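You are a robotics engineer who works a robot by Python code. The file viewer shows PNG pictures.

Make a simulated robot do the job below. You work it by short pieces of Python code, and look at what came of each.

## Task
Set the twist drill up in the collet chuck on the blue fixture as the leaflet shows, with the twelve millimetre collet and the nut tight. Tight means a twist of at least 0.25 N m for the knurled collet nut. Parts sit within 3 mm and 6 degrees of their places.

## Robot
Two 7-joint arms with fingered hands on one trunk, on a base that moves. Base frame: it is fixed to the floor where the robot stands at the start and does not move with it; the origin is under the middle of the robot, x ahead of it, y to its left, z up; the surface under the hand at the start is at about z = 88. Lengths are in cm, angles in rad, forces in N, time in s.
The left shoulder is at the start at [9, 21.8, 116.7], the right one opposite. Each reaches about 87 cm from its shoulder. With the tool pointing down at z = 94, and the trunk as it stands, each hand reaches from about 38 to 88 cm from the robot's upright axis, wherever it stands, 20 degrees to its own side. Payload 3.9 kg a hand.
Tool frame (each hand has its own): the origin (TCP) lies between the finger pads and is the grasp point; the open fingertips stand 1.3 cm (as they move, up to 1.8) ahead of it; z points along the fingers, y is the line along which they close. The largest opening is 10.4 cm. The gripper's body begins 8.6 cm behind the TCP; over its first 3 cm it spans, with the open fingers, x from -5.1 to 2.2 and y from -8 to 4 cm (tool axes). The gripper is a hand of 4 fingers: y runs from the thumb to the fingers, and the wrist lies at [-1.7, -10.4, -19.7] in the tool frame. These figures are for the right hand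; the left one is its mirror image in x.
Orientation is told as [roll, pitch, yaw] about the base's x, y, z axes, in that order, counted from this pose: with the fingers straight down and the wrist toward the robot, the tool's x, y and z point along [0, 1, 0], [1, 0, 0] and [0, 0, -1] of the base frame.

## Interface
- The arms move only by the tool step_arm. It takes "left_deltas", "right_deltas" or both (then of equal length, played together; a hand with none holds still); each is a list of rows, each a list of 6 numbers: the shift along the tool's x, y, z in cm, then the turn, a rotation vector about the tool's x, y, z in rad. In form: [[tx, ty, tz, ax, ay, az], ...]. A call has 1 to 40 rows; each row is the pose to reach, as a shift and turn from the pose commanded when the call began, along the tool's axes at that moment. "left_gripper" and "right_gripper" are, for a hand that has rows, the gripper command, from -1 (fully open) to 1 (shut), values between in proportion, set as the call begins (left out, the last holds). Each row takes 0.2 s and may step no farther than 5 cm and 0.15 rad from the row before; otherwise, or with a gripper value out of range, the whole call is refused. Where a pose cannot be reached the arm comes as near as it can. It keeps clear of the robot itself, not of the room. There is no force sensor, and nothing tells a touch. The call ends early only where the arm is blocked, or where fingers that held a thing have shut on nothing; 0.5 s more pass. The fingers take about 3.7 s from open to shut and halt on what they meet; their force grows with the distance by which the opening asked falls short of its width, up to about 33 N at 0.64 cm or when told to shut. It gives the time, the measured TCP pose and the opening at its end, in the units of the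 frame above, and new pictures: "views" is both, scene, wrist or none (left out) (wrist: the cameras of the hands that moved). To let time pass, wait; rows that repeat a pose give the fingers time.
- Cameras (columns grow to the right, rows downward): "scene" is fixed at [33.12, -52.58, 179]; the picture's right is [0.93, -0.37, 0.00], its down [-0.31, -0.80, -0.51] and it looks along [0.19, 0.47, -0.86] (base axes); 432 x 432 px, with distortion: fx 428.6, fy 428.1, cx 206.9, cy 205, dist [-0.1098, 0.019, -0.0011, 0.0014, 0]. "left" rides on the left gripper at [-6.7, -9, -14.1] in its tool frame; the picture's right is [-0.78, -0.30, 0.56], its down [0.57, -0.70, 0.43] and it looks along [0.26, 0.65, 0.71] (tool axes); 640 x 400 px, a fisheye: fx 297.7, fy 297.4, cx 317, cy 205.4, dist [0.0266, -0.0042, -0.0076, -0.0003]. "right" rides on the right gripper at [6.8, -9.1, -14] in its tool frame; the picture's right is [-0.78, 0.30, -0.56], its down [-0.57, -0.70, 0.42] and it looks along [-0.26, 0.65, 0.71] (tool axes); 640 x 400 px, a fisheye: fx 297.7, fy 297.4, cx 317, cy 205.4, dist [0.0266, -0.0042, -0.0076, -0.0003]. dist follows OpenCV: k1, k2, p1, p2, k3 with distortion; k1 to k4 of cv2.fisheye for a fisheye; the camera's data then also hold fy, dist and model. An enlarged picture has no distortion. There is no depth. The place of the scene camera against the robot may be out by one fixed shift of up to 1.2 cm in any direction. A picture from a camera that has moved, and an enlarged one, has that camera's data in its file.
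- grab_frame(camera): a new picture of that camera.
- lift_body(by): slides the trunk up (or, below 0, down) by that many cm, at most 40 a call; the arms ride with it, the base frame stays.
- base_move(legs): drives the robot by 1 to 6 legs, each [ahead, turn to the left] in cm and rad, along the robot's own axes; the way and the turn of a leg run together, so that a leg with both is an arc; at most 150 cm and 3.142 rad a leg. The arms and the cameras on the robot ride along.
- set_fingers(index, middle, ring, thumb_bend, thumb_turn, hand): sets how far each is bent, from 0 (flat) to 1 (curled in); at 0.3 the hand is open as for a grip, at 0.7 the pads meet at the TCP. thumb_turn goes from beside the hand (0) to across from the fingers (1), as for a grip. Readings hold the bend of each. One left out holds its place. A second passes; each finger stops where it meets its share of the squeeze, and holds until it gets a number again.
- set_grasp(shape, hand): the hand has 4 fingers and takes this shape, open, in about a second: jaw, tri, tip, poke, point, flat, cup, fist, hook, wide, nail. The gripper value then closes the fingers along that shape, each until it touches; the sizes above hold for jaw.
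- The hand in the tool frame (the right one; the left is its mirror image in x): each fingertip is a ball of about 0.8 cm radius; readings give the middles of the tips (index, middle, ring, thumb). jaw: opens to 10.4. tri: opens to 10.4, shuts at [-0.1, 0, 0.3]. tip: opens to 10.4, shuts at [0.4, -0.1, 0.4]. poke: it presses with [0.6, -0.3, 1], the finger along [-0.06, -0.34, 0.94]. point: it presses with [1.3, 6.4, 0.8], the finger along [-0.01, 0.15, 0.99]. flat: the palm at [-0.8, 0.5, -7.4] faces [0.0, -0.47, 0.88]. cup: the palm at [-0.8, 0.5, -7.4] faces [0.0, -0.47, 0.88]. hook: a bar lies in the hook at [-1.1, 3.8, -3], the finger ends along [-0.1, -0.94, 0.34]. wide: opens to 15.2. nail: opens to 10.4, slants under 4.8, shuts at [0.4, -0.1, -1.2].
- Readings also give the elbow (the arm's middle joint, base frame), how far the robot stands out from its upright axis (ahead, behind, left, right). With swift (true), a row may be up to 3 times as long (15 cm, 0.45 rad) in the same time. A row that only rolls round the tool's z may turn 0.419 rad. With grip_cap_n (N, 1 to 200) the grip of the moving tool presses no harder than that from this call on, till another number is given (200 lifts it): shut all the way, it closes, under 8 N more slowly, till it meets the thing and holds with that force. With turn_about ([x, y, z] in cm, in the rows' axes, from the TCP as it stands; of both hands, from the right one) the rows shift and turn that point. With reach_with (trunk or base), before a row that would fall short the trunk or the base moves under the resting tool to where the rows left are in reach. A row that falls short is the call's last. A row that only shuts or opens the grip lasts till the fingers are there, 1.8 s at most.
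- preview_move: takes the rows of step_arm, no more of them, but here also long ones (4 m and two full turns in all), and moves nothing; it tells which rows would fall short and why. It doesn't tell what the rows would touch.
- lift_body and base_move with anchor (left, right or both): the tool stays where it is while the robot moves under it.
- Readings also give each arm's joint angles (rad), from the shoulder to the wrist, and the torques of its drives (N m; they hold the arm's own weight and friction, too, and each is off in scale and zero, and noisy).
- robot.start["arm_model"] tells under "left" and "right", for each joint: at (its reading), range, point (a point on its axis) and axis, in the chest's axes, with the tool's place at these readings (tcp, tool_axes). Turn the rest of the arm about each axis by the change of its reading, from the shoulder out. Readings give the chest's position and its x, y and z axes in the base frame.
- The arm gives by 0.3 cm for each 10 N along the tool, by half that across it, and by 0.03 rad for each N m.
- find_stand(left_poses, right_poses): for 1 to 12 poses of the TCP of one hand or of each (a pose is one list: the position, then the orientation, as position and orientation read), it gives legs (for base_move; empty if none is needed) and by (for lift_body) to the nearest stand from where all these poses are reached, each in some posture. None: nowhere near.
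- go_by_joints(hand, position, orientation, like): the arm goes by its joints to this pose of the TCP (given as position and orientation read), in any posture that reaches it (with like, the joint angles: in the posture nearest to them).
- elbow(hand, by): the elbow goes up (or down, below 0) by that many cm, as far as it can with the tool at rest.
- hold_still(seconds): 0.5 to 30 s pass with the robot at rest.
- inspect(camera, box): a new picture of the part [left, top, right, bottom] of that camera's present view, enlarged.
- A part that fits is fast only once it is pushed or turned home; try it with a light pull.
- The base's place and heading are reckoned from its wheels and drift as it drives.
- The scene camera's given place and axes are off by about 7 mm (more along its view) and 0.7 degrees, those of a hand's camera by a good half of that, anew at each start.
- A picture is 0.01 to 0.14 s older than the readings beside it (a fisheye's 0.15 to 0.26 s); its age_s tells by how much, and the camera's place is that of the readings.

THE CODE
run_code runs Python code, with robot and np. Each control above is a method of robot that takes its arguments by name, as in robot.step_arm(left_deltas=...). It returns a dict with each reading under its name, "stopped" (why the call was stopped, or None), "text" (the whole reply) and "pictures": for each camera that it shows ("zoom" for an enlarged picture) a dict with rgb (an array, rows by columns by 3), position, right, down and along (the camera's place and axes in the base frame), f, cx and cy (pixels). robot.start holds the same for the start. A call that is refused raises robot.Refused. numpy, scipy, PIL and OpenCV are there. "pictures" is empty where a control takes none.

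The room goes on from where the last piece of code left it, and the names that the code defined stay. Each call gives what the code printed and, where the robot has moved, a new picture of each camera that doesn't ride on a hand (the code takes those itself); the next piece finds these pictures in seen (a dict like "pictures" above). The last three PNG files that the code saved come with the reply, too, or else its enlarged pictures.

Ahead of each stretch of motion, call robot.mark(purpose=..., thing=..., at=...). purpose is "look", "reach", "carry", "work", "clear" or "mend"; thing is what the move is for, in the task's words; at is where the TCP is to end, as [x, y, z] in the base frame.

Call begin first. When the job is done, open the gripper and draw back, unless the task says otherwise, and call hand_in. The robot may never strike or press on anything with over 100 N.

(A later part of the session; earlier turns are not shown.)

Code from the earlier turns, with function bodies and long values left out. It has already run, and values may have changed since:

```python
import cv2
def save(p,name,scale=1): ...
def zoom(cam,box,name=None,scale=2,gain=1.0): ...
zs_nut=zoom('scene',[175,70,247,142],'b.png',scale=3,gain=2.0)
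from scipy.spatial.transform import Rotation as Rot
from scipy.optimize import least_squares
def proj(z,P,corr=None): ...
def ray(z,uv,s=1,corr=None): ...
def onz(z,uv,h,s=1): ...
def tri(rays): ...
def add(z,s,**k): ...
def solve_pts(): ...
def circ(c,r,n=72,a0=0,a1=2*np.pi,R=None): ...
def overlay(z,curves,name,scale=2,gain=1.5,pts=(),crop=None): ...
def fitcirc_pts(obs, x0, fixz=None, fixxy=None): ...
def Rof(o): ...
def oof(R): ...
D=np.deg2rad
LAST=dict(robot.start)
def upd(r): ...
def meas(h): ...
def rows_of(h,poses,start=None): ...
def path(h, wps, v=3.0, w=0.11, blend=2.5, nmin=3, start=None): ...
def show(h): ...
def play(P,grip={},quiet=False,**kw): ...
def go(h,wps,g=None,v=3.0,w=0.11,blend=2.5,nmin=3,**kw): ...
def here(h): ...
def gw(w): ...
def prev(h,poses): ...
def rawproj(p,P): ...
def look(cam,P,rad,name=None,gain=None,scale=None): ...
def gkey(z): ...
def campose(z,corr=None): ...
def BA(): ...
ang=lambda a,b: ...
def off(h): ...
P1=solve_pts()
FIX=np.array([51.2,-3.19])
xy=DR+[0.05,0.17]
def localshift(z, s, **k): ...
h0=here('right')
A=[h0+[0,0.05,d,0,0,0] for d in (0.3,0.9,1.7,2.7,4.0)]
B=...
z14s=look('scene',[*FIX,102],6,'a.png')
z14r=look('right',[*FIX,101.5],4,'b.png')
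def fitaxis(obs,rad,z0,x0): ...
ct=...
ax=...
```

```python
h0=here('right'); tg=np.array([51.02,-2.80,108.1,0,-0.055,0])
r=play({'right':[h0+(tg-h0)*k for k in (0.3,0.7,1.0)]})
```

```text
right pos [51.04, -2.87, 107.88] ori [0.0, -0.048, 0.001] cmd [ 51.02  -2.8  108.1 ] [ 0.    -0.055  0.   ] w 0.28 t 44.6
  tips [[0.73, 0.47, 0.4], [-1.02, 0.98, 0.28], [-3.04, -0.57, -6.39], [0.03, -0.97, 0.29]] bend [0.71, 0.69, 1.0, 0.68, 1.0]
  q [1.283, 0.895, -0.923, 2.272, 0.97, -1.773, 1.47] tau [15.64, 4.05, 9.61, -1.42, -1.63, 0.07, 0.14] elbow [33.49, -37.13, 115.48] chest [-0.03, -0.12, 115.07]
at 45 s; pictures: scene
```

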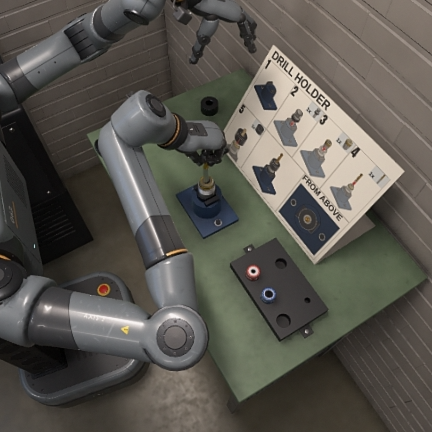

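```python
z15s=look('scene',[*FIX,102],6,'a.png')
z15r=look('right',[*FIX,101.5],4,'b.png')
```

```text
at 45 s; pictures: a.png, b.png
```

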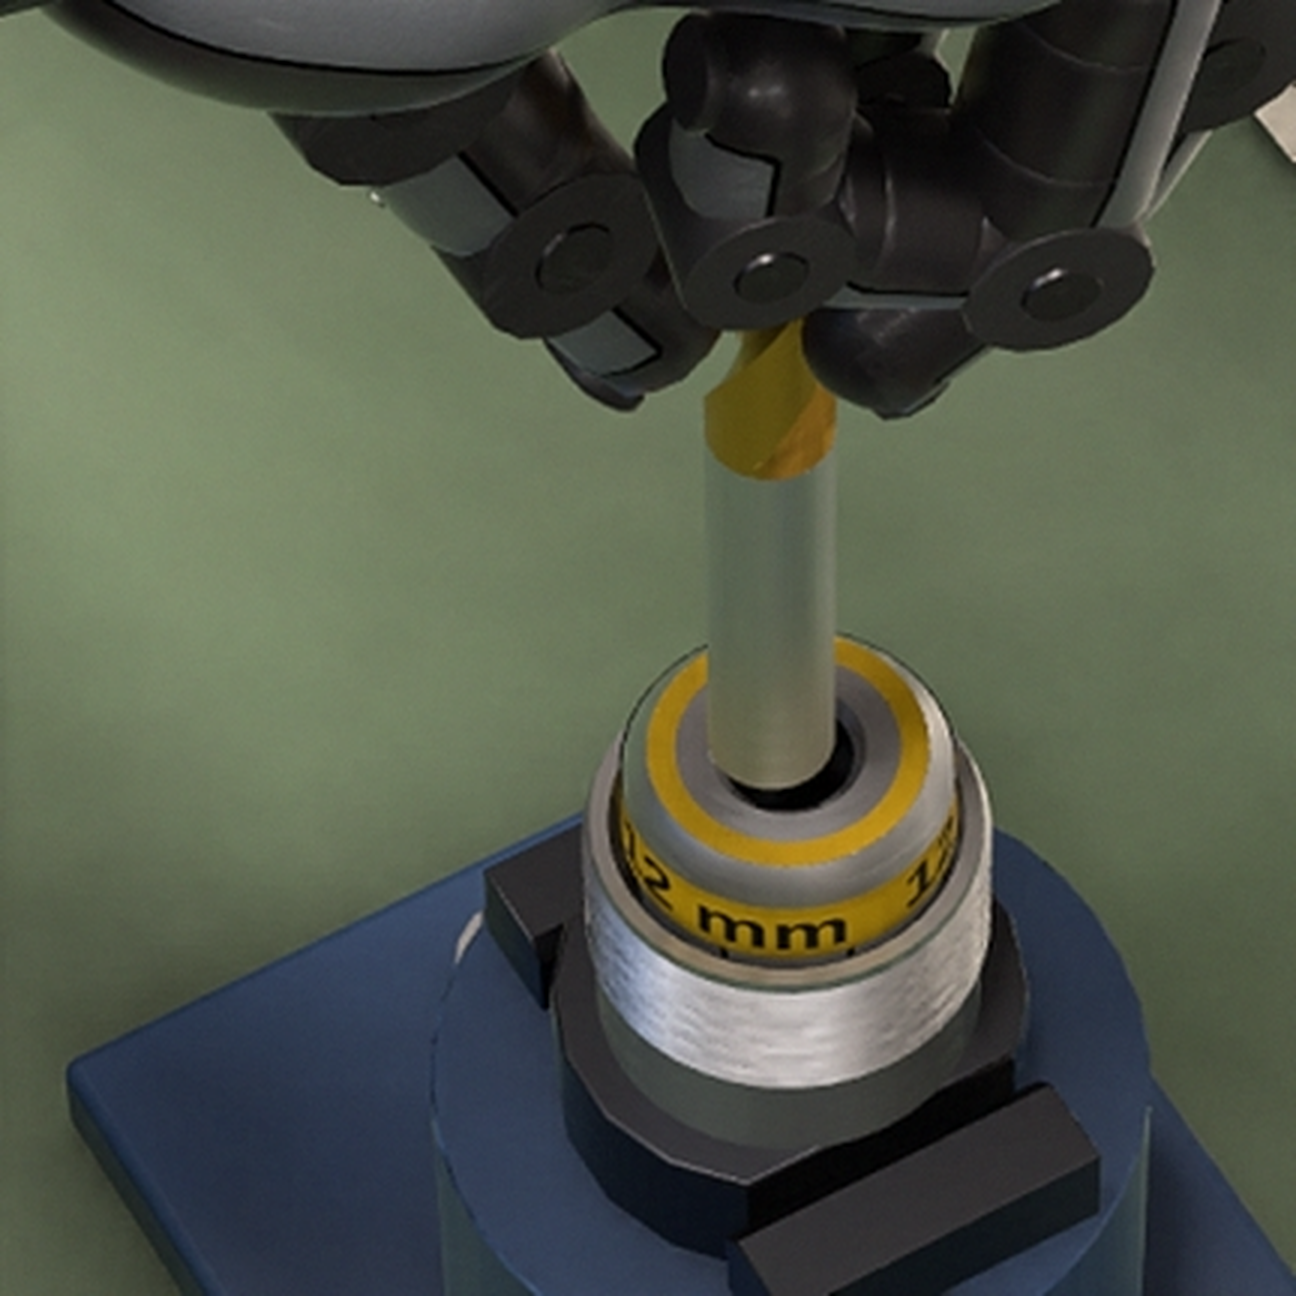

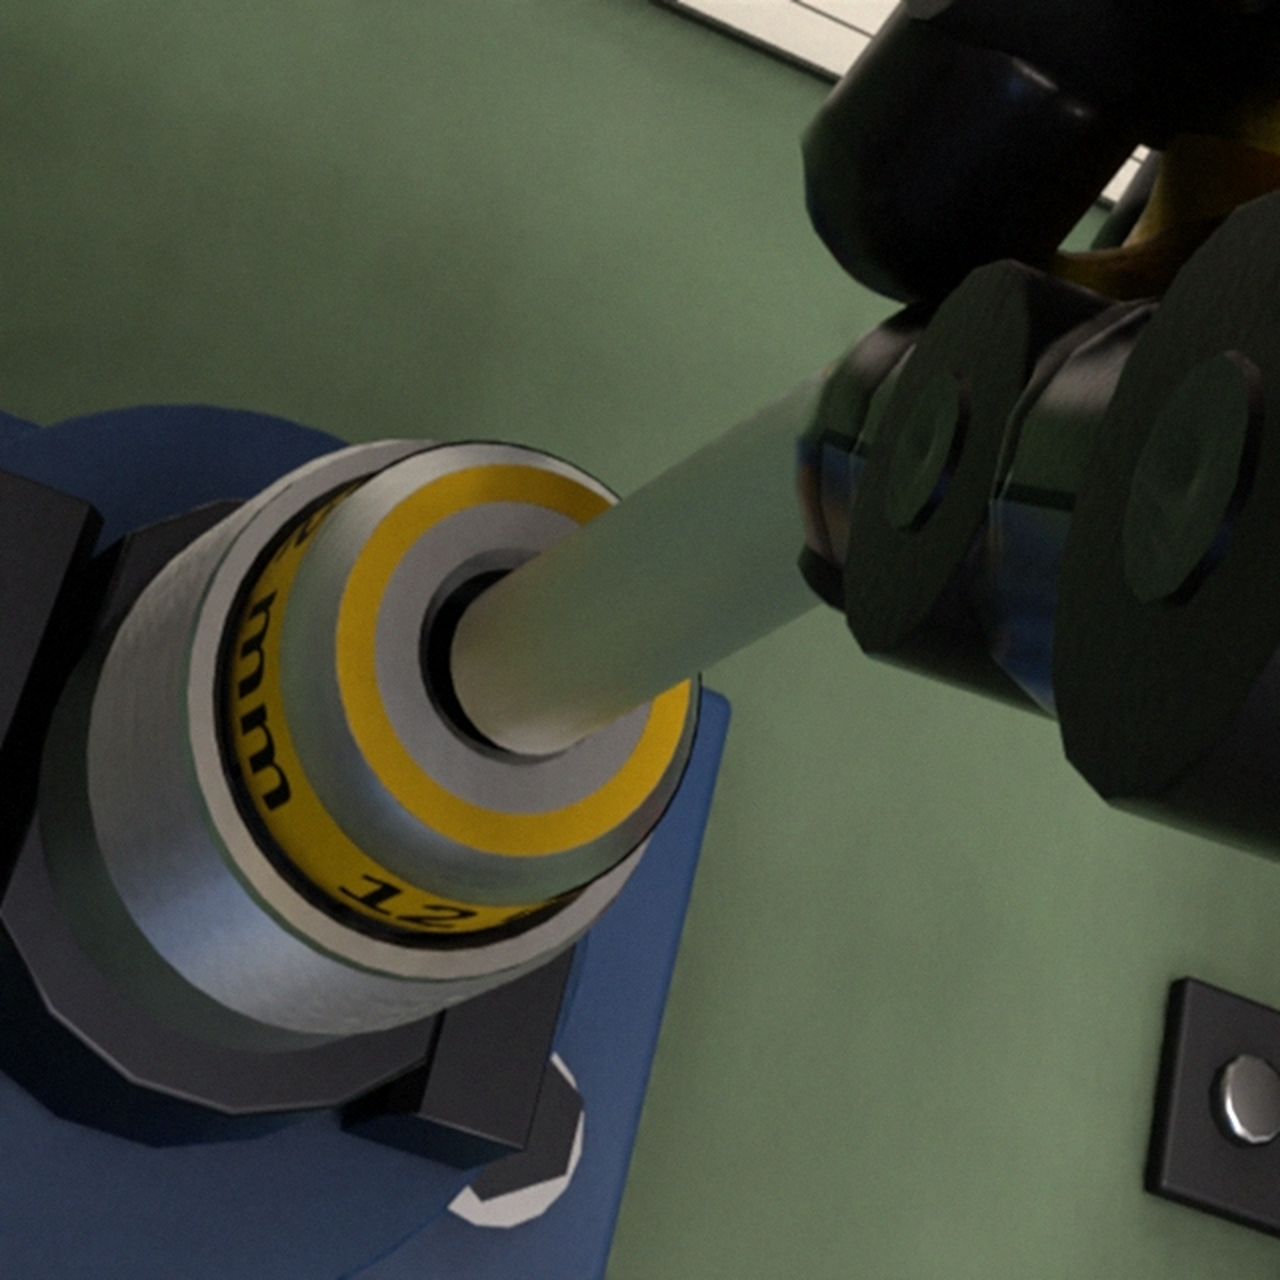

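```python
ct=[(z15s,3,[(645,748),(929,748),(788,866),(675,675),(880,657),(690,834),(886,834)]),(z15r,2,[(335,650),(360,750),(420,822),(515,856),(610,826),(670,755),(690,685),(355,560),(415,495),(505,464),(570,477),(612,503)])]
print('collet top',fitcirc_pts(ct,[*FIX,100,1.35]))
print('bottom',fitcirc_pts([(z15s,3,[(708,740),(727,773),(771,790),(813,777),(835,740)]),(z15r,2,[(451,660),(465,708),(497,742),(540,754),(462,615)])],[51,-3.4,100.5,.6]))
ax=fitaxis([(z15s,3,[(704,445),(705,560),(707,660),(708,730),(837,445),(836,570),(835,660),(835,735)]),(z15r,2,[(500,579),(580,526),(700,448),(810,378),(610,725),(690,680),(760,640),(820,604)])],.6,100.1,[51,-3.4,0,0]); print(ax)
```

```text
collet top (array([ 51.18 ,  -3.278, 100.044,   1.349]), np.float64(0.014493522713940655))
bottom (array([ 51.017,  -3.304, 100.333,   0.592]), np.float64(0.020668359294825238))
(array([50.999, -3.279,  0.012,  0.016,  0.602]), np.float64(0.0051771547435160905))
at 45 s; pictures: none, as the robot has not moved
```

```python
o=[0,-0.058,0]
r=play({'right':[[51.14,-2.82,108.05,*o],[51.17,-2.83,107.9,*o],[51.17,-2.84,107.65,*o],[51.17,-2.85,107.35,*o],[51.17,-2.86,107.1,*o]]})
```

```text
right pos [51.15, -2.7, 107.07] ori [-0.003, -0.057, -0.001] cmd [ 51.17  -2.86 107.1 ] [ 0.    -0.058  0.   ] w 0.28 t 45.8
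  tips [[0.73, 0.47, 0.4], [-1.02, 0.98, 0.28], [-3.04, -0.57, -6.39], [0.03, -0.97, 0.29]] bend [0.71, 0.69, 1.0, 0.68, 1.0]
  q [1.267, 0.897, -0.944, 2.279, 0.937, -1.761, 1.475] tau [14.86, 5.19, 9.72, -0.99, -1.81, 0.23, 0.08] elbow [33.69, -37.38, 115.06] chest [-0.02, -0.11, 115.07]
at 46 s; pictures: scene
```

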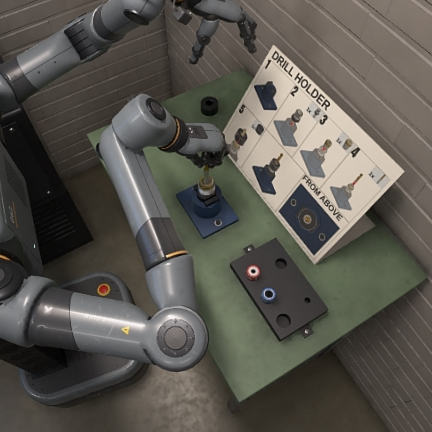

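```python
z16s=look('scene',[*FIX,102],6,'a.png')
z16r=look('right',[*FIX,101.5],4,'b.png')
```

```text
at 46 s; pictures: a.png, b.png
```

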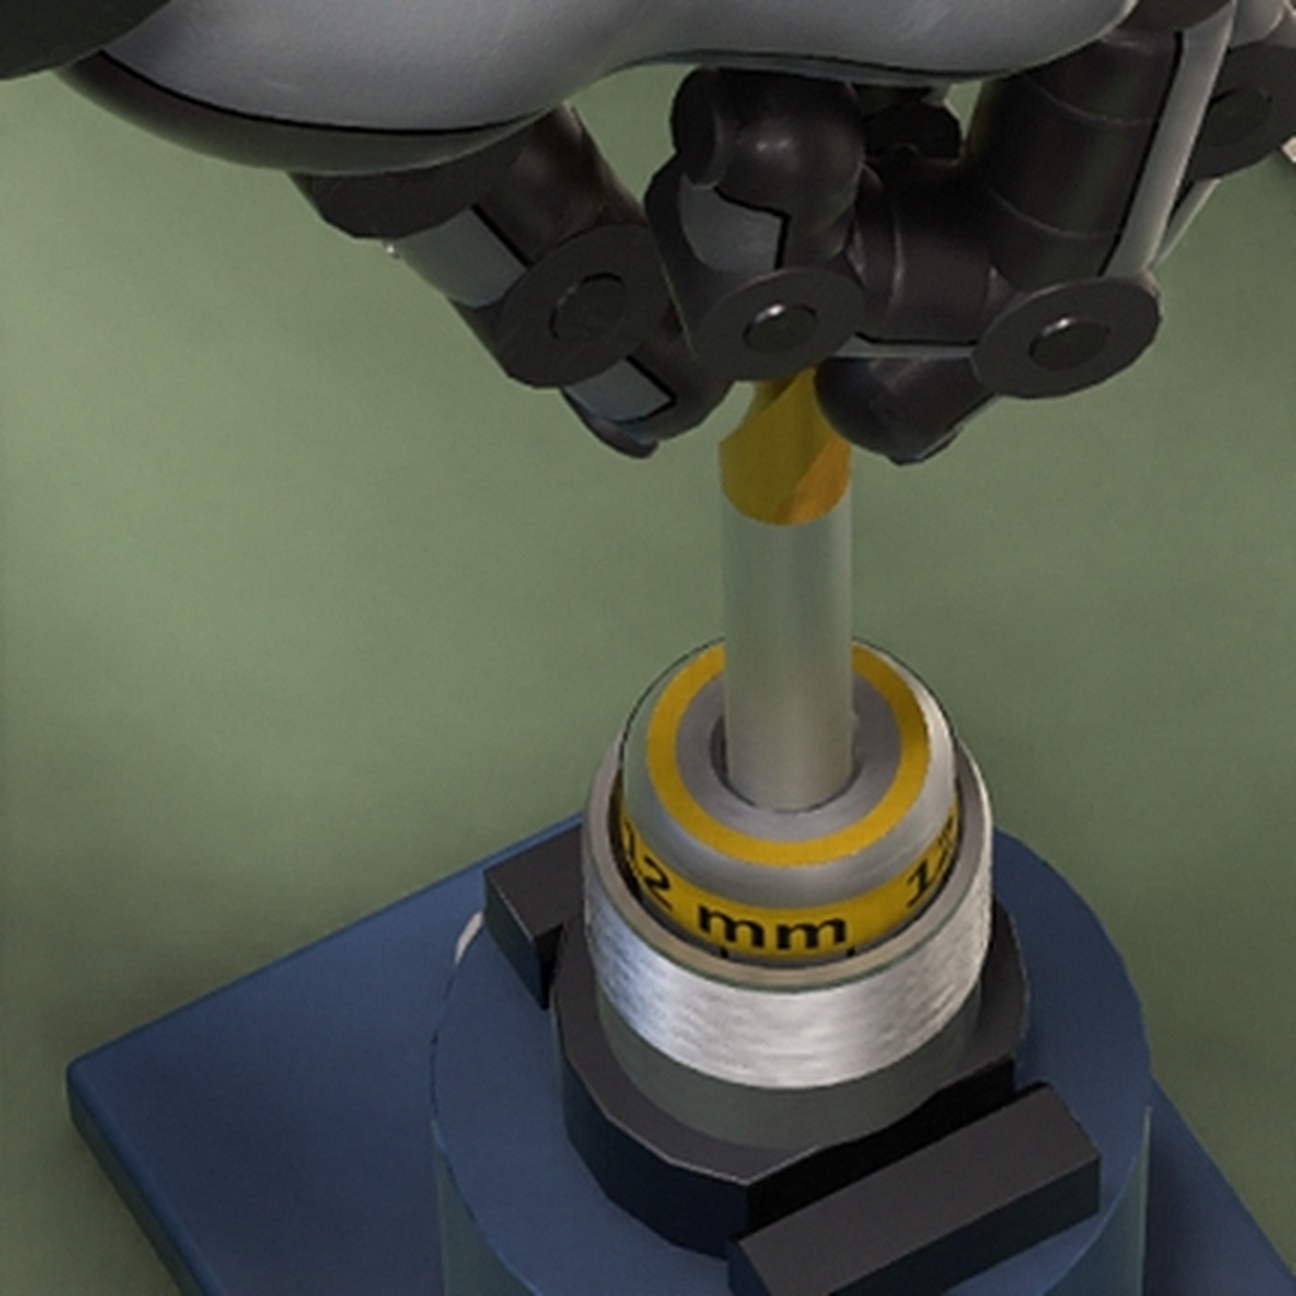

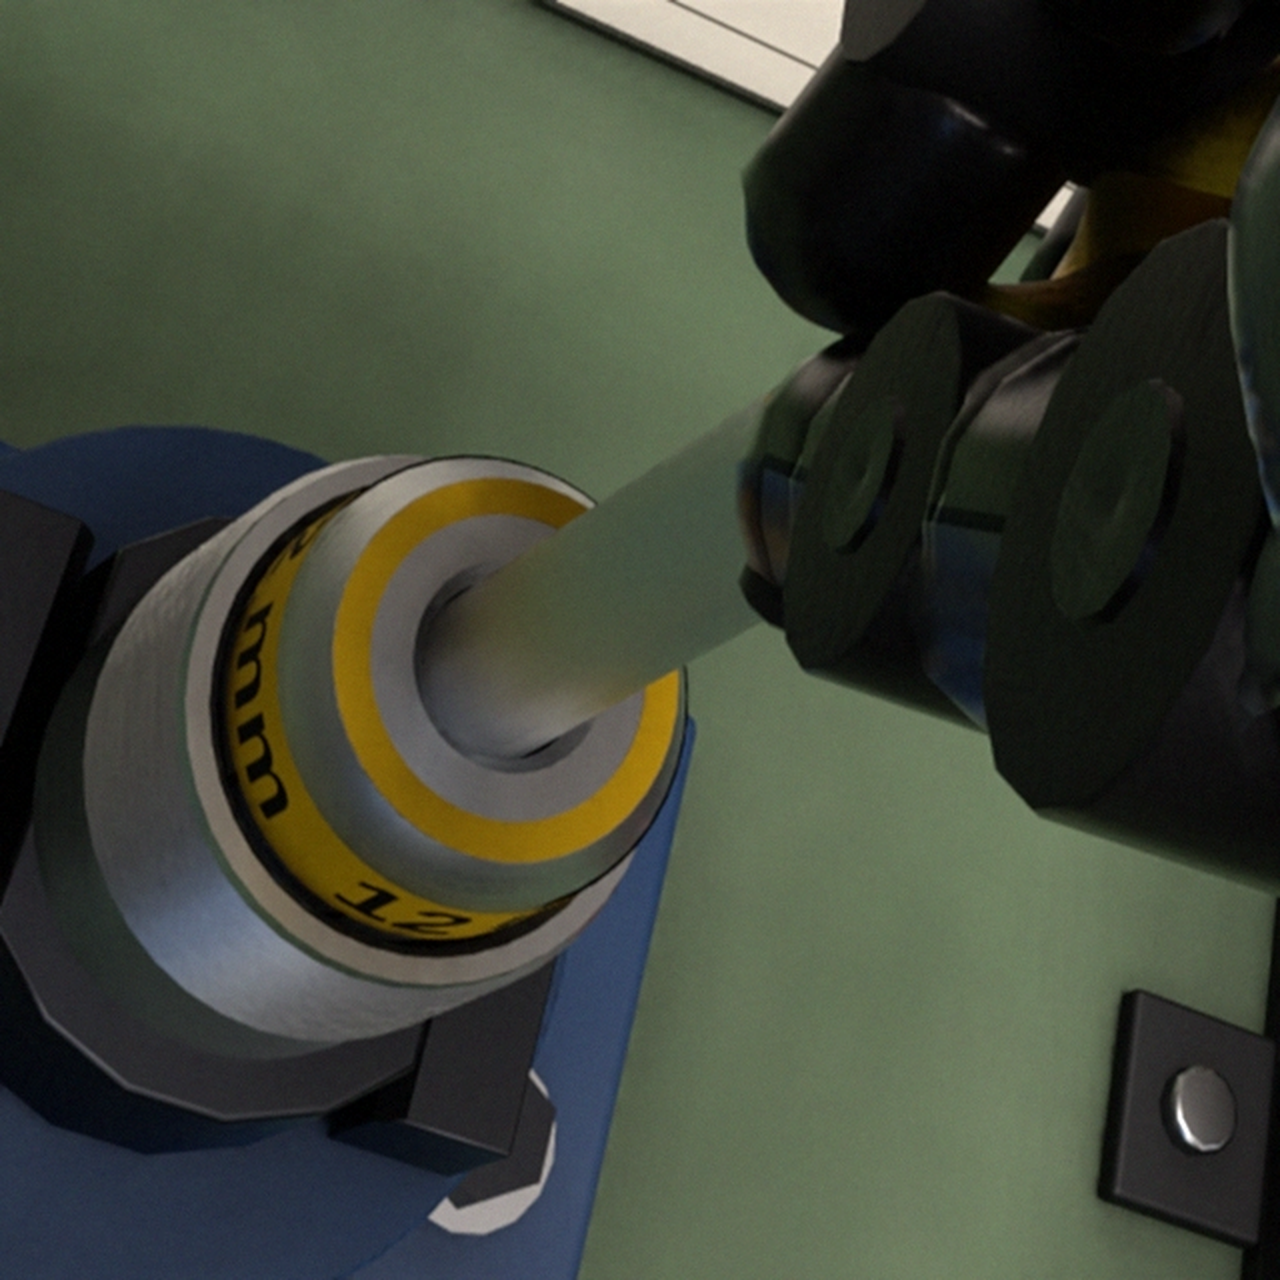

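```python
o=[0.007,-0.06,0]
r=play({'right':[[51.15,-3.0,106.7,0.004,-0.059,0]]+[[51.14,-3.08,zz,*o] for zz in (106.1,105.5,104.9,104.4,104.0,103.7,103.45,103.25)]})
```

```text
right pos [51.15, -2.93, 103.3] ori [0.009, -0.064, 0.001] cmd [ 51.14  -3.08 103.25] [ 0.007 -0.06   0.   ] w 0.29 t 48.1
  tips [[0.73, 0.47, 0.4], [-1.02, 0.98, 0.28], [-3.04, -0.57, -6.39], [0.03, -0.97, 0.29]] bend [0.71, 0.69, 1.0, 0.68, 1.0]
  q [1.213, 0.916, -1.018, 2.304, 0.846, -1.696, 1.506] tau [12.9, 4.21, 7.87, -0.77, -0.84, -0.03, 0.06] elbow [32.98, -37.9, 113.62] chest [-0.08, -0.12, 115.08]
at 48 s; pictures: scene
```

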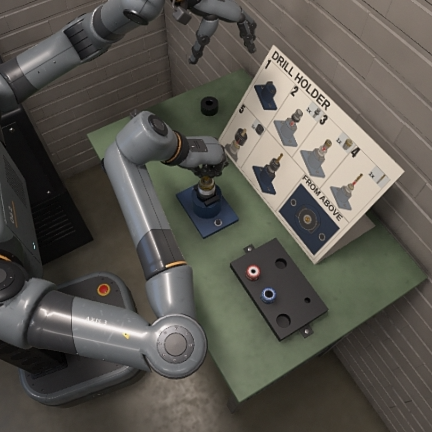

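```python
z17s=look('scene',[*FIX,101],6,'a.png')
z17r=look('right',[*FIX,101],4,'b.png')
```

```text
at 48 s; pictures: a.png, b.png
```

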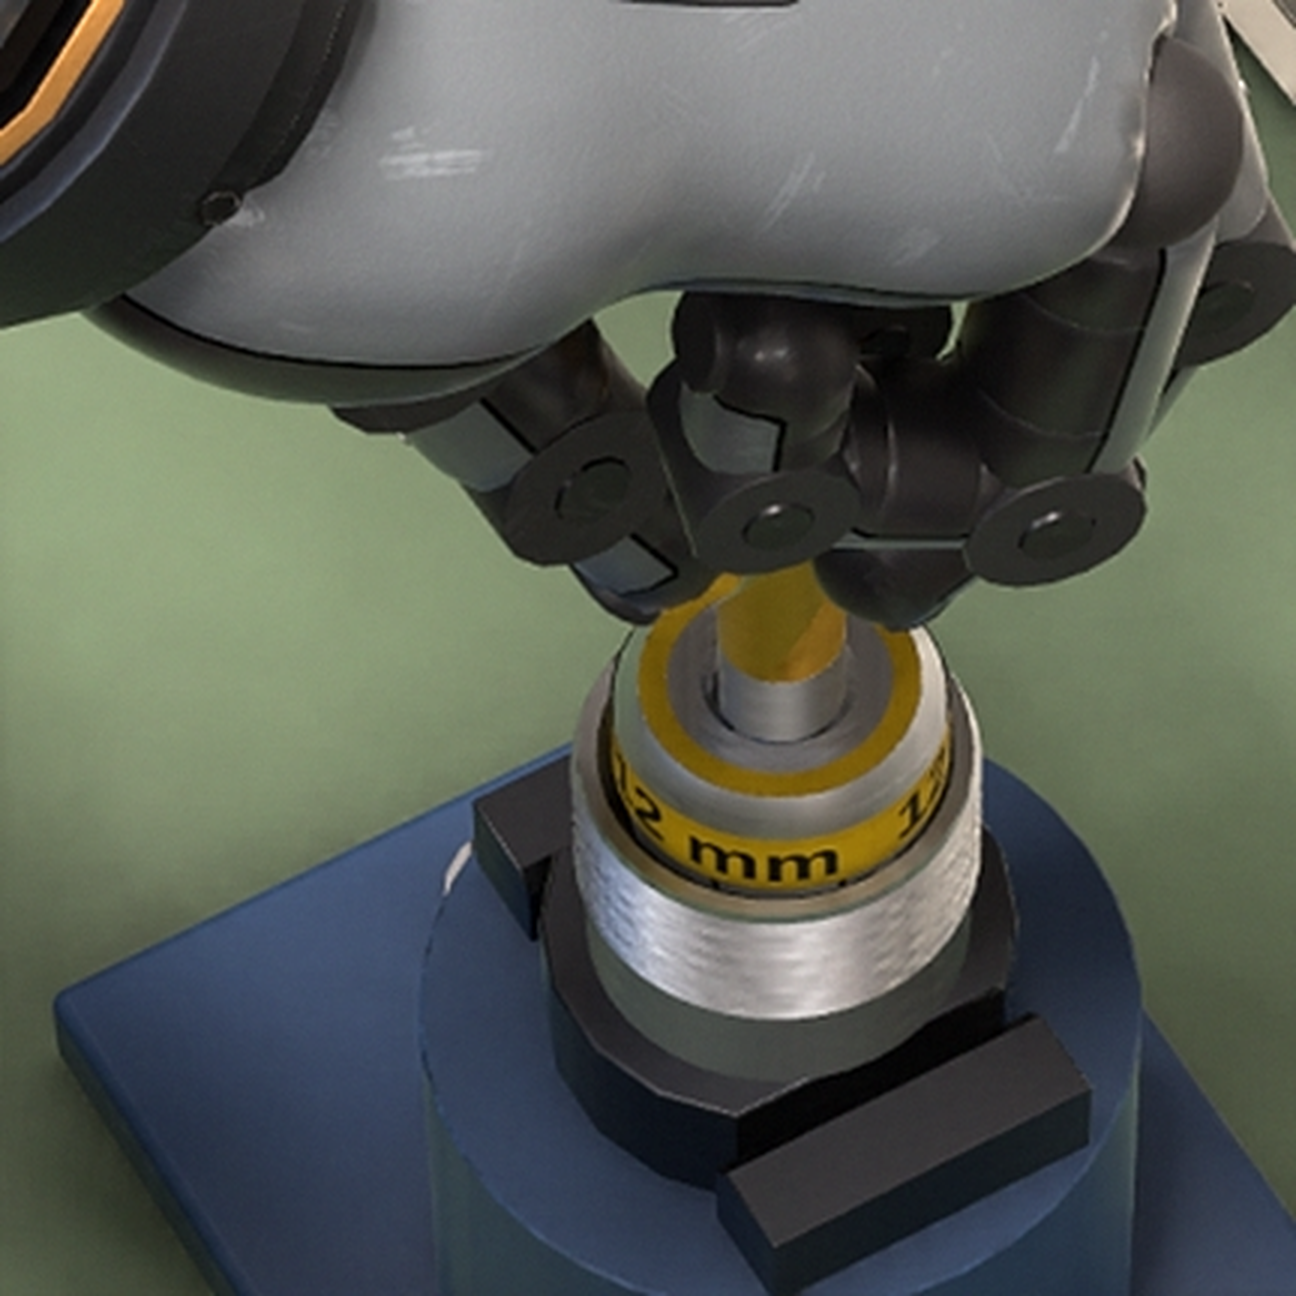

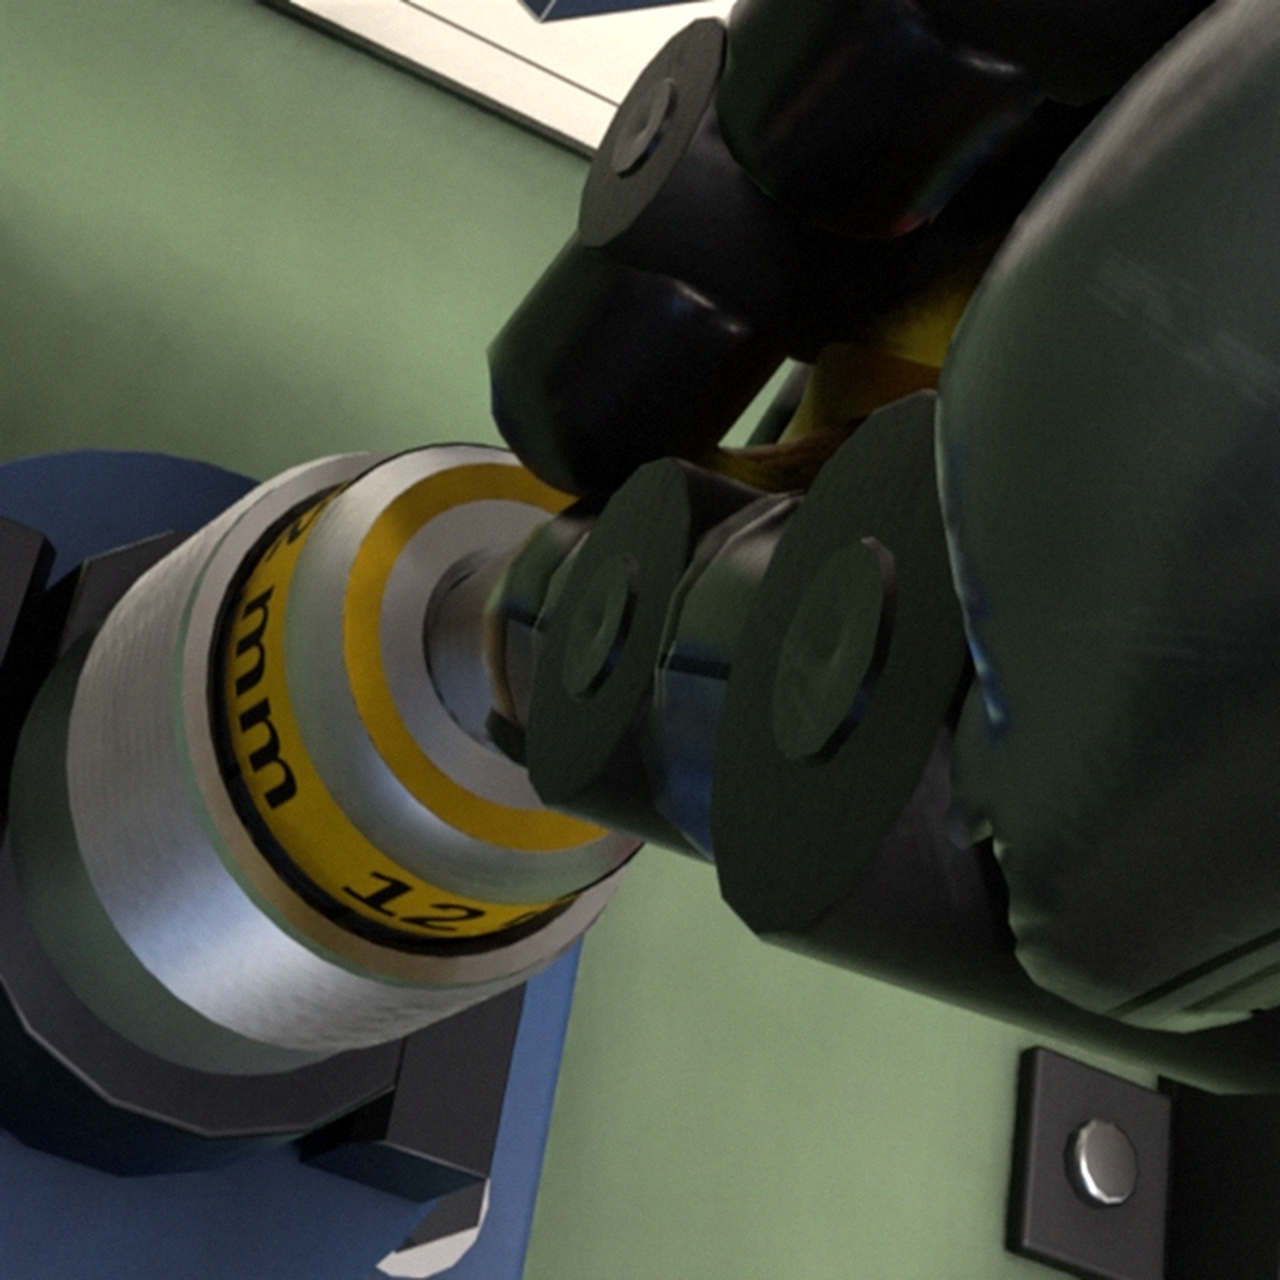

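```python
zw=zoom('scene',[0,0,300,300],'a.png',scale=3,gain=1.6); zw['cam']='scene'
TZ=P1['tNRb'][0][2]
nb=fitcirc_pts([(zs_nut,3,[(470,750),(520,808),(620,836),(720,808),(770,750)])],[61,27,88,2.5],fixz=TZ); print(nb)
NUT=nb[0][:2]
for y0 in (0,20,40):
    poses=[[*NUT,112,0,0,0],[*NUT,89.6,0,0,0],[*NUT,110,0,0,0],[*FIX,110,0,0,D(y0)],[*FIX,100.5,0,0,D(y0)]]+[[*FIX,100.5,0,0,D(y)] for y in range(y0-20,-221,-20)]
    print(y0,[int(round(np.degrees(p[5]))) for p in poses]); print(prev('left',poses))
```

```text
(array([63.829, 27.156, 87.622,  2.52 ]), np.float64(0.0054235351390279135))
0 [0, 0, 0, 0, 0, -20, -40, -60, -80, -100, -120, -140, -160, -180, -200, -220]
left hand would fall short: row 4, 5, 6, 7, 8, 9, 10, 11, 12, 13, 14, 15, 16 (row 4: the arm would meet the other arm; short by 3.9 cm and 0.0 rad; another posture of the arm reaches the last pose; with reach_with the robot looks for a place from which the rows are in reach)
left fingertips at the last pose, as now bent (base frame): [[47.4, 1.6, 100.2], [45.8, -0.1, 100.1], [44.3, -2.0, 100.5], [55.7, -7.0, 100.4]]
20 [0, 0, 0, 20, 20, 0, -20, -40, -60, -80, -100, -120, -140, -160, -180, -200, -220]
left hand would fall short: row 4, 5, 6, 7, 8, 9, 10, 11, 12, 13, 14, 15, 16, 17 (row 4: the arm would meet the other arm; short by 7.7 cm and 0.087 rad; another posture of the arm reaches the last pose; with reach_with the robot looks for a place from which the rows are in reach)
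left fingertips at the last pose, as now bent (base frame): [[47.4, 1.6, 100.2], [45.8, -0.1, 100.1], [44.3, -2.0, 100.5], [55.7, -7.0, 100.4]]
40 [0, 0, 0, 40, 40, 20, 0, -20, -40, -60, -80, -100, -120, -140, -160, -180, -200, -220]
left hand would fall short: row 4, 5, 6, 7, 8, 9, 10, 11, 12, 13, 14, 15, 16, 17, 18 (row 4: the arm would meet the other arm; short by 10.3 cm and 0.209 rad; another posture of the arm reaches the last pose; with reach_with the robot looks for a place from which the rows are in reach)
left fingertips at the last pose, as now bent (base frame): [[47.4, 1.6, 100.2], [45.8, -0.1, 100.1], [44.3, -2.0, 100.5], [55.7, -7.0, 100.4]]
at 48 s; pictures: scene, a.png
```

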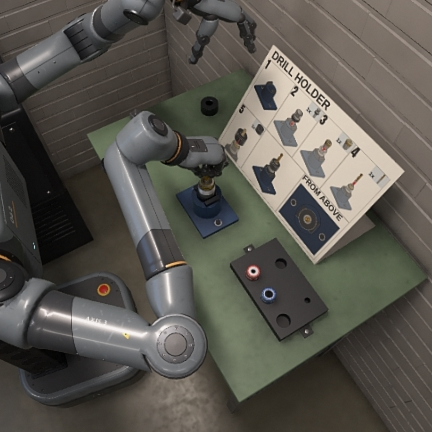

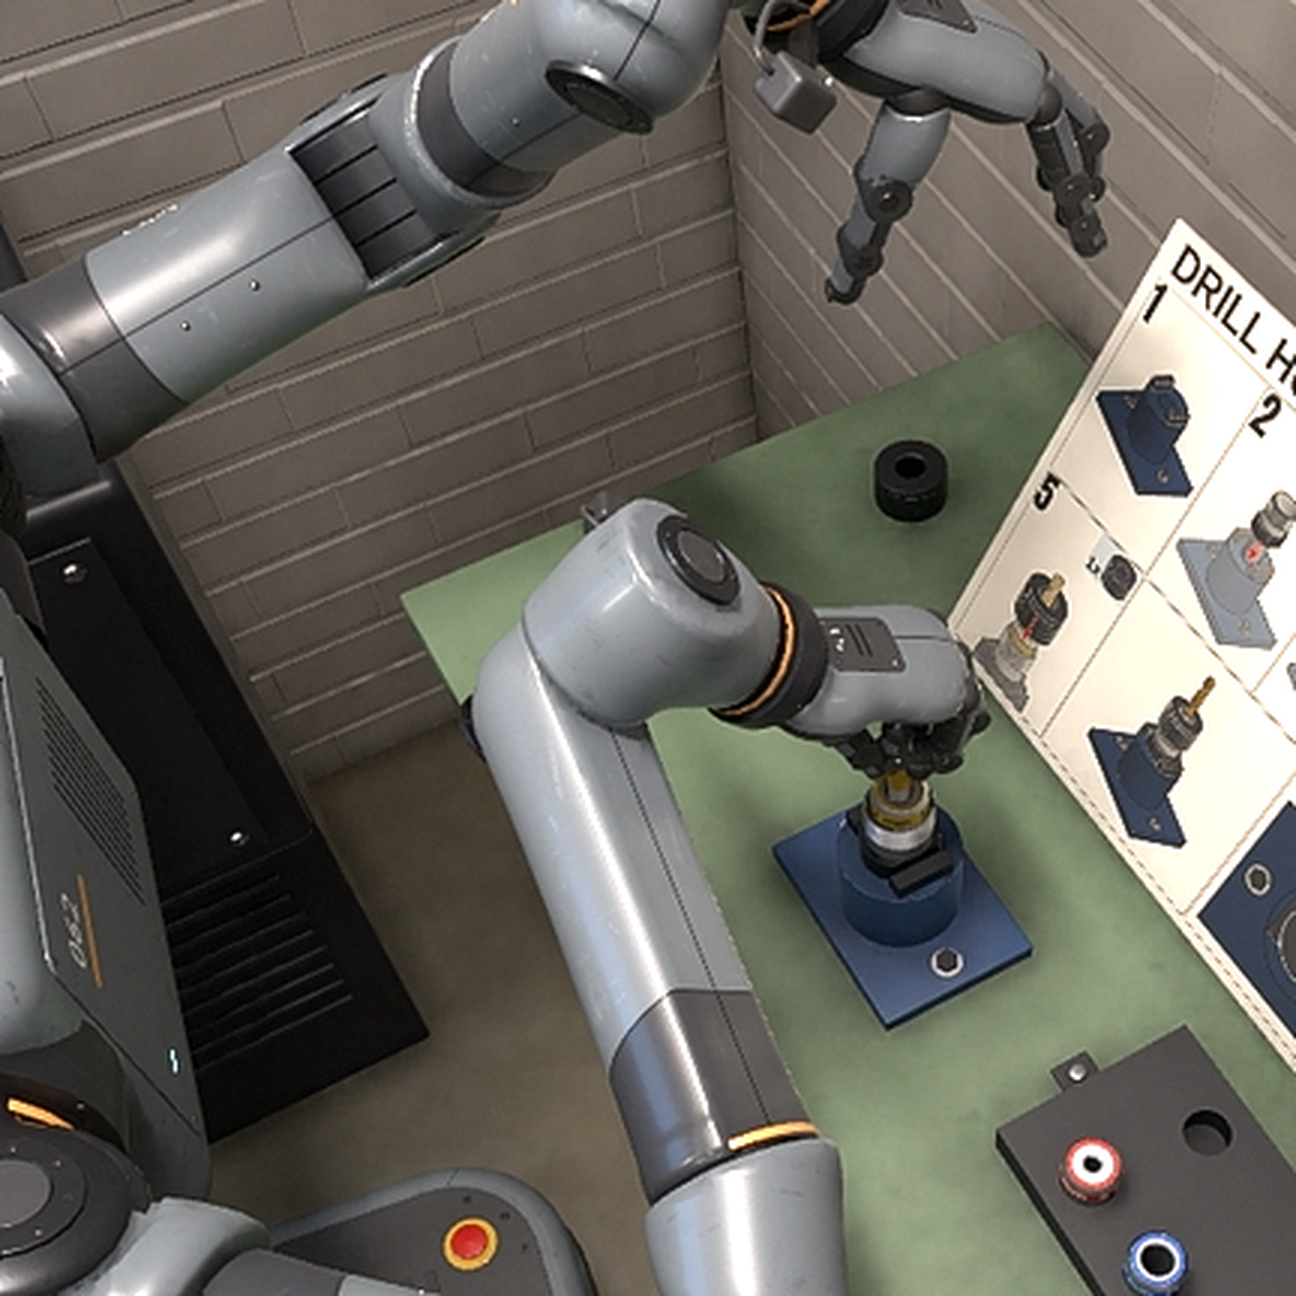

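```python
print('wall/floor',onz(zw,(310,782),0,3),onz(zw,(450,722),0,3))
print('cabinet foot',onz(zw,(430,1035),0,3),onz(zw,(215,1140),0,3))
for h in (40,70,100,130): print(h,onz(zw,(310,828),h,3),onz(zw,(112,470),h,3),onz(zw,(5,215),h,3))
print('table',onz(zw,(401,597),TZ,3),onz(zw,(1050,323),TZ,3),'leaf',onz(zw,(945,622),TZ+.3,3),onz(zw,(1178,218),113.9,3))
```

```text
wall/floor [ 8.082 87.089  0.   ] [26.284 89.672  0.   ]
cabinet foot [13.682 47.936  0.   ] [-11.195  44.048   0.   ]
40 [12.421 50.668 40.   ] [  1.933 103.645  40.   ] [ -3.759 149.982  40.   ]
70 [16.7   28.347 70.   ] [ 8.47  69.919 70.   ] [  4.004 106.279  70.   ]
100 [ 20.978   6.027 100.   ] [ 15.007  36.192 100.   ] [ 11.766  62.576 100.   ]
130 [ 25.257 -16.294 130.   ] [ 21.544   2.465 130.   ] [ 19.528  18.873 130.   ]
table [28.652 31.278 87.622] [79.719 39.43  87.622] leaf [61.694 15.703 87.922] [ 76.107  17.997 113.9  ]
at 48 s; pictures: none, as the robot has not moved
```

```python
AM=robot.start['arm_model']
def fk(h,q,chest=(0,0,115.1)):
    m=AM[h]; R=np.eye(3); t=np.zeros(3); pts=[]; axs=[]
    for i in range(7):
        a=np.array(m['axis'][i]); p=np.array(m['point'][i]); pts.append(R@p+t+chest); axs.append(R@a)
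        Ri=cv2.Rodrigues(a/np.linalg.norm(a)*(q[i]-m['at'][i]))[0]
        t=t+R@(p-Ri@p); R=R@Ri
    return R@np.array(m['tcp'])+t+chest, R@np.array(m['tool_axes']).T, np.array(pts),np.array(axs)
def simik(h,q,poses):
    q=np.array(q,float); out=[]
    for P in poses:
        for it in range(15):
            p,R,pts,axs=fk(h,q); e=np.r_[(P[:3]-p)/30,Rot.from_matrix(Rof(P[3:])@R.T).as_rotvec()]
            J=np.r_[np.cross(axs,p-pts).T/30,axs.T]; q=q+J.T@np.linalg.solve(J@J.T+1e-4*np.eye(6),e)
        out.append((q.copy(),pts[3]))
    return out
def swivel(h,q):
    p,R,pts,axs=fk(h,q); S,E,W=pts[1],pts[3],pts[5]; u=(W-S)/np.linalg.norm(W-S); d=np.array([0,0,-1.]); d-=u*(u@d); d/=np.linalg.norm(d); e=E-S; e-=u*(u@e)
    return np.degrees(np.arctan2(np.cross(d,e)@u,d@e))
qs=[[0.628,2.149,-0.253,2.265,1.826,-1.033,0.742],[0.833,1.175,-0.492,1.773,1.621,-1.29,-0.286],[1.192,0.867,-0.925,2.251,0.923,-1.765,1.447],[0.536,1.559,-0.679,2.169,0.857,-1.253,1.401],[1.127,0.887,-1.009,2.274,0.82,-1.693,1.464],[0.737,1.415,-0.644,1.918,1.134,-1.131,0.726]]
print([round(swivel('right',q)) for q in qs], swivel('left',LAST['left_joint angles']))
P=path('right',[[51.31,-3.42,104.5,0,0,0],[*xy,104.5,0,0,0],[*xy,99.5,0,0,0]],v=3.5,blend=[2.2,4],start=(np.array([51.3,-3.4,100.4]),np.zeros(3)))
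print(simik('right',qs[4],P)[-1],qs[5])
for y in (-20,0,20,40):
    P=path('left',[[*NUT,112,0,0,D(y)],[*NUT,89.6,0,0,D(y)]],blend=8)
    S=simik('left',LAST['left_joint angles'],P); print(y,S[-1],np.max([e[1] for q,e in S]),np.min([q[5] for q,e in S]))
    P2=path('left',[[*NUT,110,0,0,D(y)],[*FIX,110,0,0,0],[*FIX,100.5,0,0,0]],start=(P[-1][:3],P[-1][3:]))
    S2=simik('left',S[-1][0],P2); print('   ',S2[-1],np.min([q[5] for q,e in S2]))
for y,(q,e) in zip(range(0,-201,-10),simik('left',S2[-1][0],[np.array([*FIX,100.5,0,0,D(y)]) for y in range(0,-201,-10)])): print(y,q,e)
```

```text
[-113, -71, -75, -92, -76, -83] 55.1415127843041
(array([ 0.752,  1.413, -0.659,  1.91 ,  1.137, -1.128,  0.725]), array([ 19.953, -48.779, 114.562])) [0.737, 1.415, -0.644, 1.918, 1.134, -1.131, 0.726]
-20 (array([ 0.499,  0.892, -0.373,  1.785,  0.903, -1.219,  0.226]), array([ 22.178,  42.778, 100.479])) 43.2789077700156 -1.9693613104715522
    (array([ 1.063,  0.532, -0.942,  2.106,  0.627, -1.879,  1.393]), array([ 34.7  ,  29.777, 105.515])) -2.007460333573926
0 (array([ 0.521,  0.922, -0.489,  1.839,  0.674, -1.275,  0.694]), array([ 22.374,  43.09 , 101.107])) 43.45738878794896 -1.9738598689722542
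    (array([ 1.063,  0.532, -0.943,  2.106,  0.627, -1.879,  1.394]), array([ 34.705,  29.787, 105.535])) -2.010121518322362
20 (array([ 0.6  ,  0.926, -0.621,  1.837,  0.531, -1.429,  1.11 ]), array([ 23.933,  42.619, 102.076])) 42.81430655097256 -1.9783896411987096
    (array([ 1.064,  0.533, -0.944,  2.106,  0.629, -1.878,  1.395]), array([ 34.714,  29.805, 105.569])) -2.024652989173935
40 (array([ 0.704,  0.885, -0.732,  1.779,  0.478, -1.634,  1.458]), array([ 26.31 ,  41.098, 102.821])) 41.20344049873448 -2.003055377600303
    (array([ 1.065,  0.534, -0.944,  2.107,  0.63 , -1.878,  1.396]), array([ 34.721,  29.821, 105.599])) -2.0541890225356227
0 [ 1.065  0.534 -0.944  2.107  0.63  -1.878  1.396] [ 34.721  29.821 105.599]
-10 [ 1.043  0.588 -0.92   2.138  0.673 -1.761  1.241] [ 34.193  31.451 105.654]
-20 [ 1.02   0.634 -0.89   2.156  0.734 -1.65   1.076] [ 33.64   32.857 105.695]
-30 [ 1.001  0.672 -0.856  2.16   0.815 -1.548  0.901] [ 33.141  33.999 105.77 ]
-40 [ 0.989  0.7   -0.822  2.15   0.915 -1.461  0.714] [ 32.767  34.846 105.916]
-50 [ 0.985  0.719 -0.79   2.125  1.033 -1.394  0.516] [ 32.574  35.377 106.147]
-60 [ 0.99   0.727 -0.762  2.086  1.164 -1.351  0.31 ] [ 32.588  35.571 106.449]
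-70 [ 1.003  0.724 -0.739  2.033  1.298 -1.337  0.098] [ 32.81   35.416 106.789]
-80 [ 1.023  0.708 -0.721  1.967  1.429 -1.353 -0.112] [ 33.218  34.914 107.144]
-90 [ 1.049  0.683 -0.708  1.891  1.546 -1.394 -0.316] [ 33.77   34.09  107.516]
-100 [ 1.081  0.649 -0.701  1.807  1.648 -1.457 -0.509] [ 34.418  32.987 107.936]
-110 [ 1.117  0.608 -0.699  1.718  1.731 -1.535 -0.691] [ 35.106  31.658 108.432]
-120 [ 1.156  0.564 -0.704  1.626  1.797 -1.623 -0.861] [ 35.784  30.154 109.017]
-130 [ 1.199  0.517 -0.713  1.534  1.847 -1.716 -1.024] [ 36.407  28.52  109.684]
-140 [ 1.242  0.468 -0.726  1.445  1.882 -1.812 -1.18 ] [ 36.936  26.801 110.412]
-150 [ 1.285  0.419 -0.742  1.36   1.903 -1.907 -1.334] [ 37.346  25.047 111.167]
-160 [ 1.327  0.371 -0.761  1.284  1.912 -2.    -1.485] [ 37.624  23.312 111.91 ]
-170 [ 1.365  0.325 -0.783  1.219  1.907 -2.087 -1.638] [ 37.772  21.661 112.598]
-180 [ 1.399  0.284 -0.808  1.169  1.891 -2.166 -1.792] [ 37.808  20.163 113.192]
-190 [ 1.427  0.248 -0.835  1.138  1.864 -2.237 -1.949] [ 37.766  18.888 113.664]
-200 [ 1.449  0.221 -0.865  1.127  1.828 -2.296 -2.107] [ 37.687  17.896 114.   ]
at 48 s; pictures: none, as the robot has not moved
```

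```python
for dz in (0,6,10,14):
    o=np.array([0,0,dz,0,0,0])
    P=path('left',[np.array([*NUT,112,0,0,D(10)])-o,np.array([*NUT,89.6,0,0,D(20)])-o],blend=8)
    S=simik('left',LAST['left_joint angles'],P); print('dz',dz,S[-1])
    P2=path('left',[np.array(w)-o for w in ([*NUT,110,0,0,D(20)],[*FIX,110,0,0,D(20)],[*FIX,100.5,0,0,D(20)])],start=(P[-1][:3],P[-1][3:]))
    S2=simik('left',S[-1][0],P2); print('   ',S2[-1],np.min([q[5] for q,e in S2]))
    ys=range(20,-221,-20); S3=simik('left',S2[-1][0],[np.array([*FIX,100,0,0,D(y)])-o for y in ys])
    print('   ',[(y,round(float(q[5]),2),round(float(q[3]),2)) for y,(q,e) in zip(ys,S3)])
```

```text
dz 0 (array([ 0.588,  0.905, -0.599,  1.833,  0.515, -1.44 ,  1.093]), array([ 23.884,  42.286, 101.529]))
    (array([ 1.101,  0.409, -0.966,  2.005,  0.579, -2.107,  1.679]), array([ 35.445,  26.101, 105.291])) -2.2309891360736747
    [(20, -2.1, 2.01), (0, -1.87, 2.11), (-20, -1.63, 2.16), (-40, -1.44, 2.15), (-60, -1.32, 2.09), (-80, -1.31, 1.97), (-100, -1.41, 1.81), (-120, -1.58, 1.63), (-140, -1.77, 1.45), (-160, -1.97, 1.28), (-180, -2.13, 1.17), (-200, -2.27, 1.13), (-220, -2.35, 1.17)]
dz 6 (array([ 0.524,  0.859, -0.657,  1.758,  0.423, -1.324,  1.119]), array([22.788, 41.588, 99.502]))
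    (array([ 0.981,  0.4  , -1.045,  1.983,  0.443, -2.02 ,  1.675]), array([ 33.638,  26.767, 101.834])) -2.163890982933033
    [(20, -2.01, 1.98), (0, -1.77, 2.09), (-20, -1.52, 2.14), (-40, -1.31, 2.14), (-60, -1.16, 2.08), (-80, -1.14, 1.97), (-100, -1.25, 1.81), (-120, -1.43, 1.63), (-140, -1.64, 1.44), (-160, -1.84, 1.28), (-180, -2.01, 1.17), (-200, -2.13, 1.13), (-220, -2.21, 1.17)]
dz 10 (array([ 0.492,  0.822, -0.695,  1.689,  0.363, -1.244,  1.137]), array([22.247, 40.891, 98.23 ]))
    (array([ 0.9  ,  0.388, -1.089,  1.948,  0.35 , -1.955,  1.667]), array([32.197, 26.999, 99.619])) -2.110563167040847
    [(20, -1.94, 1.94), (0, -1.7, 2.05), (-20, -1.45, 2.11), (-40, -1.22, 2.11), (-60, -1.06, 2.06), (-80, -1.03, 1.95), (-100, -1.14, 1.79), (-120, -1.34, 1.61), (-140, -1.56, 1.42), (-160, -1.76, 1.26), (-180, -1.93, 1.14), (-200, -2.05, 1.1), (-220, -2.12, 1.14)]
dz 14 (array([ 0.468,  0.778, -0.731,  1.603,  0.306, -1.16 ,  1.157]), array([21.873, 39.993, 97.017]))
    (array([ 0.82 ,  0.369, -1.124,  1.896,  0.257, -1.884,  1.656]), array([30.597, 27.048, 97.523])) -2.0498434127091367
    [(20, -1.87, 1.89), (0, -1.63, 2.0), (-20, -1.38, 2.06), (-40, -1.14, 2.06), (-60, -0.97, 2.02), (-80, -0.91, 1.92), (-100, -1.03, 1.76), (-120, -1.24, 1.57), (-140, -1.47, 1.38), (-160, -1.68, 1.21), (-180, -1.85, 1.09), (-200, -1.97, 1.04), (-220, -2.03, 1.09)]
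at 48 s; pictures: none, as the robot has not moved
```

```python
robot.mark(purpose='clear',thing='twist drill',at=[51.15,-3.1,103.3])
play({'right':[here('right')]},{'right':gw(4.2)})
robot.mark(purpose='reach',thing='knurled collet nut',at=[float(NUT[0]),float(NUT[1]),89.6])
upd(robot.set_grasp(shape='tri',hand='left'))
yn=D(25)
PL=path('left',[[*NUT,114,0,0,D(5)],[*NUT,94,0,0,yn]],v=3.0,blend=10)
PR=path('right',[[51.15,-3.1,110.5,0,-0.02,0],[58,-31,107,0,0,D(45)]],v=2.6,blend=2.3)
print(len(PL),len(PR)); print(prev('left',PL)); print(prev('right',PR))
r=play({'left':PL,'right':PR},{'left':gw(7.6)})
```

```text
right pos [51.11, -2.88, 103.29] ori [0.004, -0.062, 0.0] cmd [ 51.14  -3.08 103.25] [ 0.007 -0.06   0.   ] w 4.24 t 49.7
  tips [[0.87, 2.78, 0.46], [-1.16, 2.91, 0.39], [-3.01, -0.67, -5.37], [0.07, -2.99, 0.38]] bend [0.54, 0.54, 0.95, 0.53, 1.0]
  q [1.21, 0.916, -1.021, 2.304, 0.843, -1.693, 1.506] tau [14.67, 4.83, 9.77, -0.62, -1.64, 0.12, 0.09] elbow [32.96, -38.02, 113.56] chest [-0.04, -0.11, 115.07]
16 17
every row is in reach
left fingertips at the last pose, as now bent (base frame): [[69.6, 28.7, 93.7], [68.7, 30.8, 93.6], [61.8, 29.7, 99.0], [58.3, 24.7, 93.9]]
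every row is in reach
right fingertips at the last pose, as now bent (base frame): [[59.3, -28.3, 106.4], [60.8, -29.6, 106.4], [59.6, -33.5, 112.2], [55.8, -33.0, 106.5]]
left pos [63.74, 27.24, 93.81] ori [-0.001, 0.004, 0.44] cmd [63.829 27.156 94.   ] [0.    0.    0.436] w 7.47 t 54.5
  tips [[-1.07, 4.43, 0.31], [1.09, 4.65, 0.34], [2.99, -0.75, -5.28], [0.05, -4.65, 0.33]] bend [0.41, 0.41, 0.95, 0.42, 0.99]
  q [0.803, 1.105, -0.798, 1.888, 0.714, -1.459, 1.306] tau [18.09, 4.99, 8.92, -0.2, -1.1, 0.31, 0.03] elbow [25.4, 44.47, 108.24] chest [-0.0, 0.03, 114.95]
right pos [57.89, -30.83, 106.82] ori [0.002, -0.002, 0.78] cmd [ 58. -31. 107.] [0.    0.    0.785] w 4.27 t 54.5
  tips [[0.87, 2.78, 0.46], [-1.16, 2.91, 0.39], [-3.01, -0.67, -5.37], [0.07, -2.99, 0.38]] bend [0.54, 0.54, 0.95, 0.53, 1.0]
  q [0.737, 1.426, -0.349, 1.838, 1.765, -1.281, -0.211] tau [14.26, 11.37, 10.42, -0.79, -0.64, 0.93, 0.08] elbow [19.14, -49.18, 115.46] chest [-0.0, 0.03, 114.95]
at 54 s; pictures: scene
```

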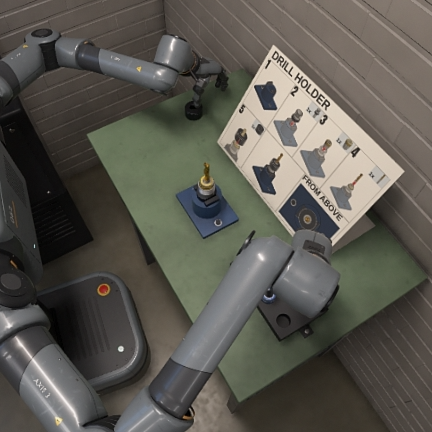

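```python
z18l=look('left',[*NUT,89.5],4.5,'a.png',gain=2.5)
z18s=look('scene',[*FIX,101],6,'b.png')
z18r=look('right',[*FIX,100],6,'c.png')
```

```text
at 55 s; pictures: a.png, b.png, c.png
```

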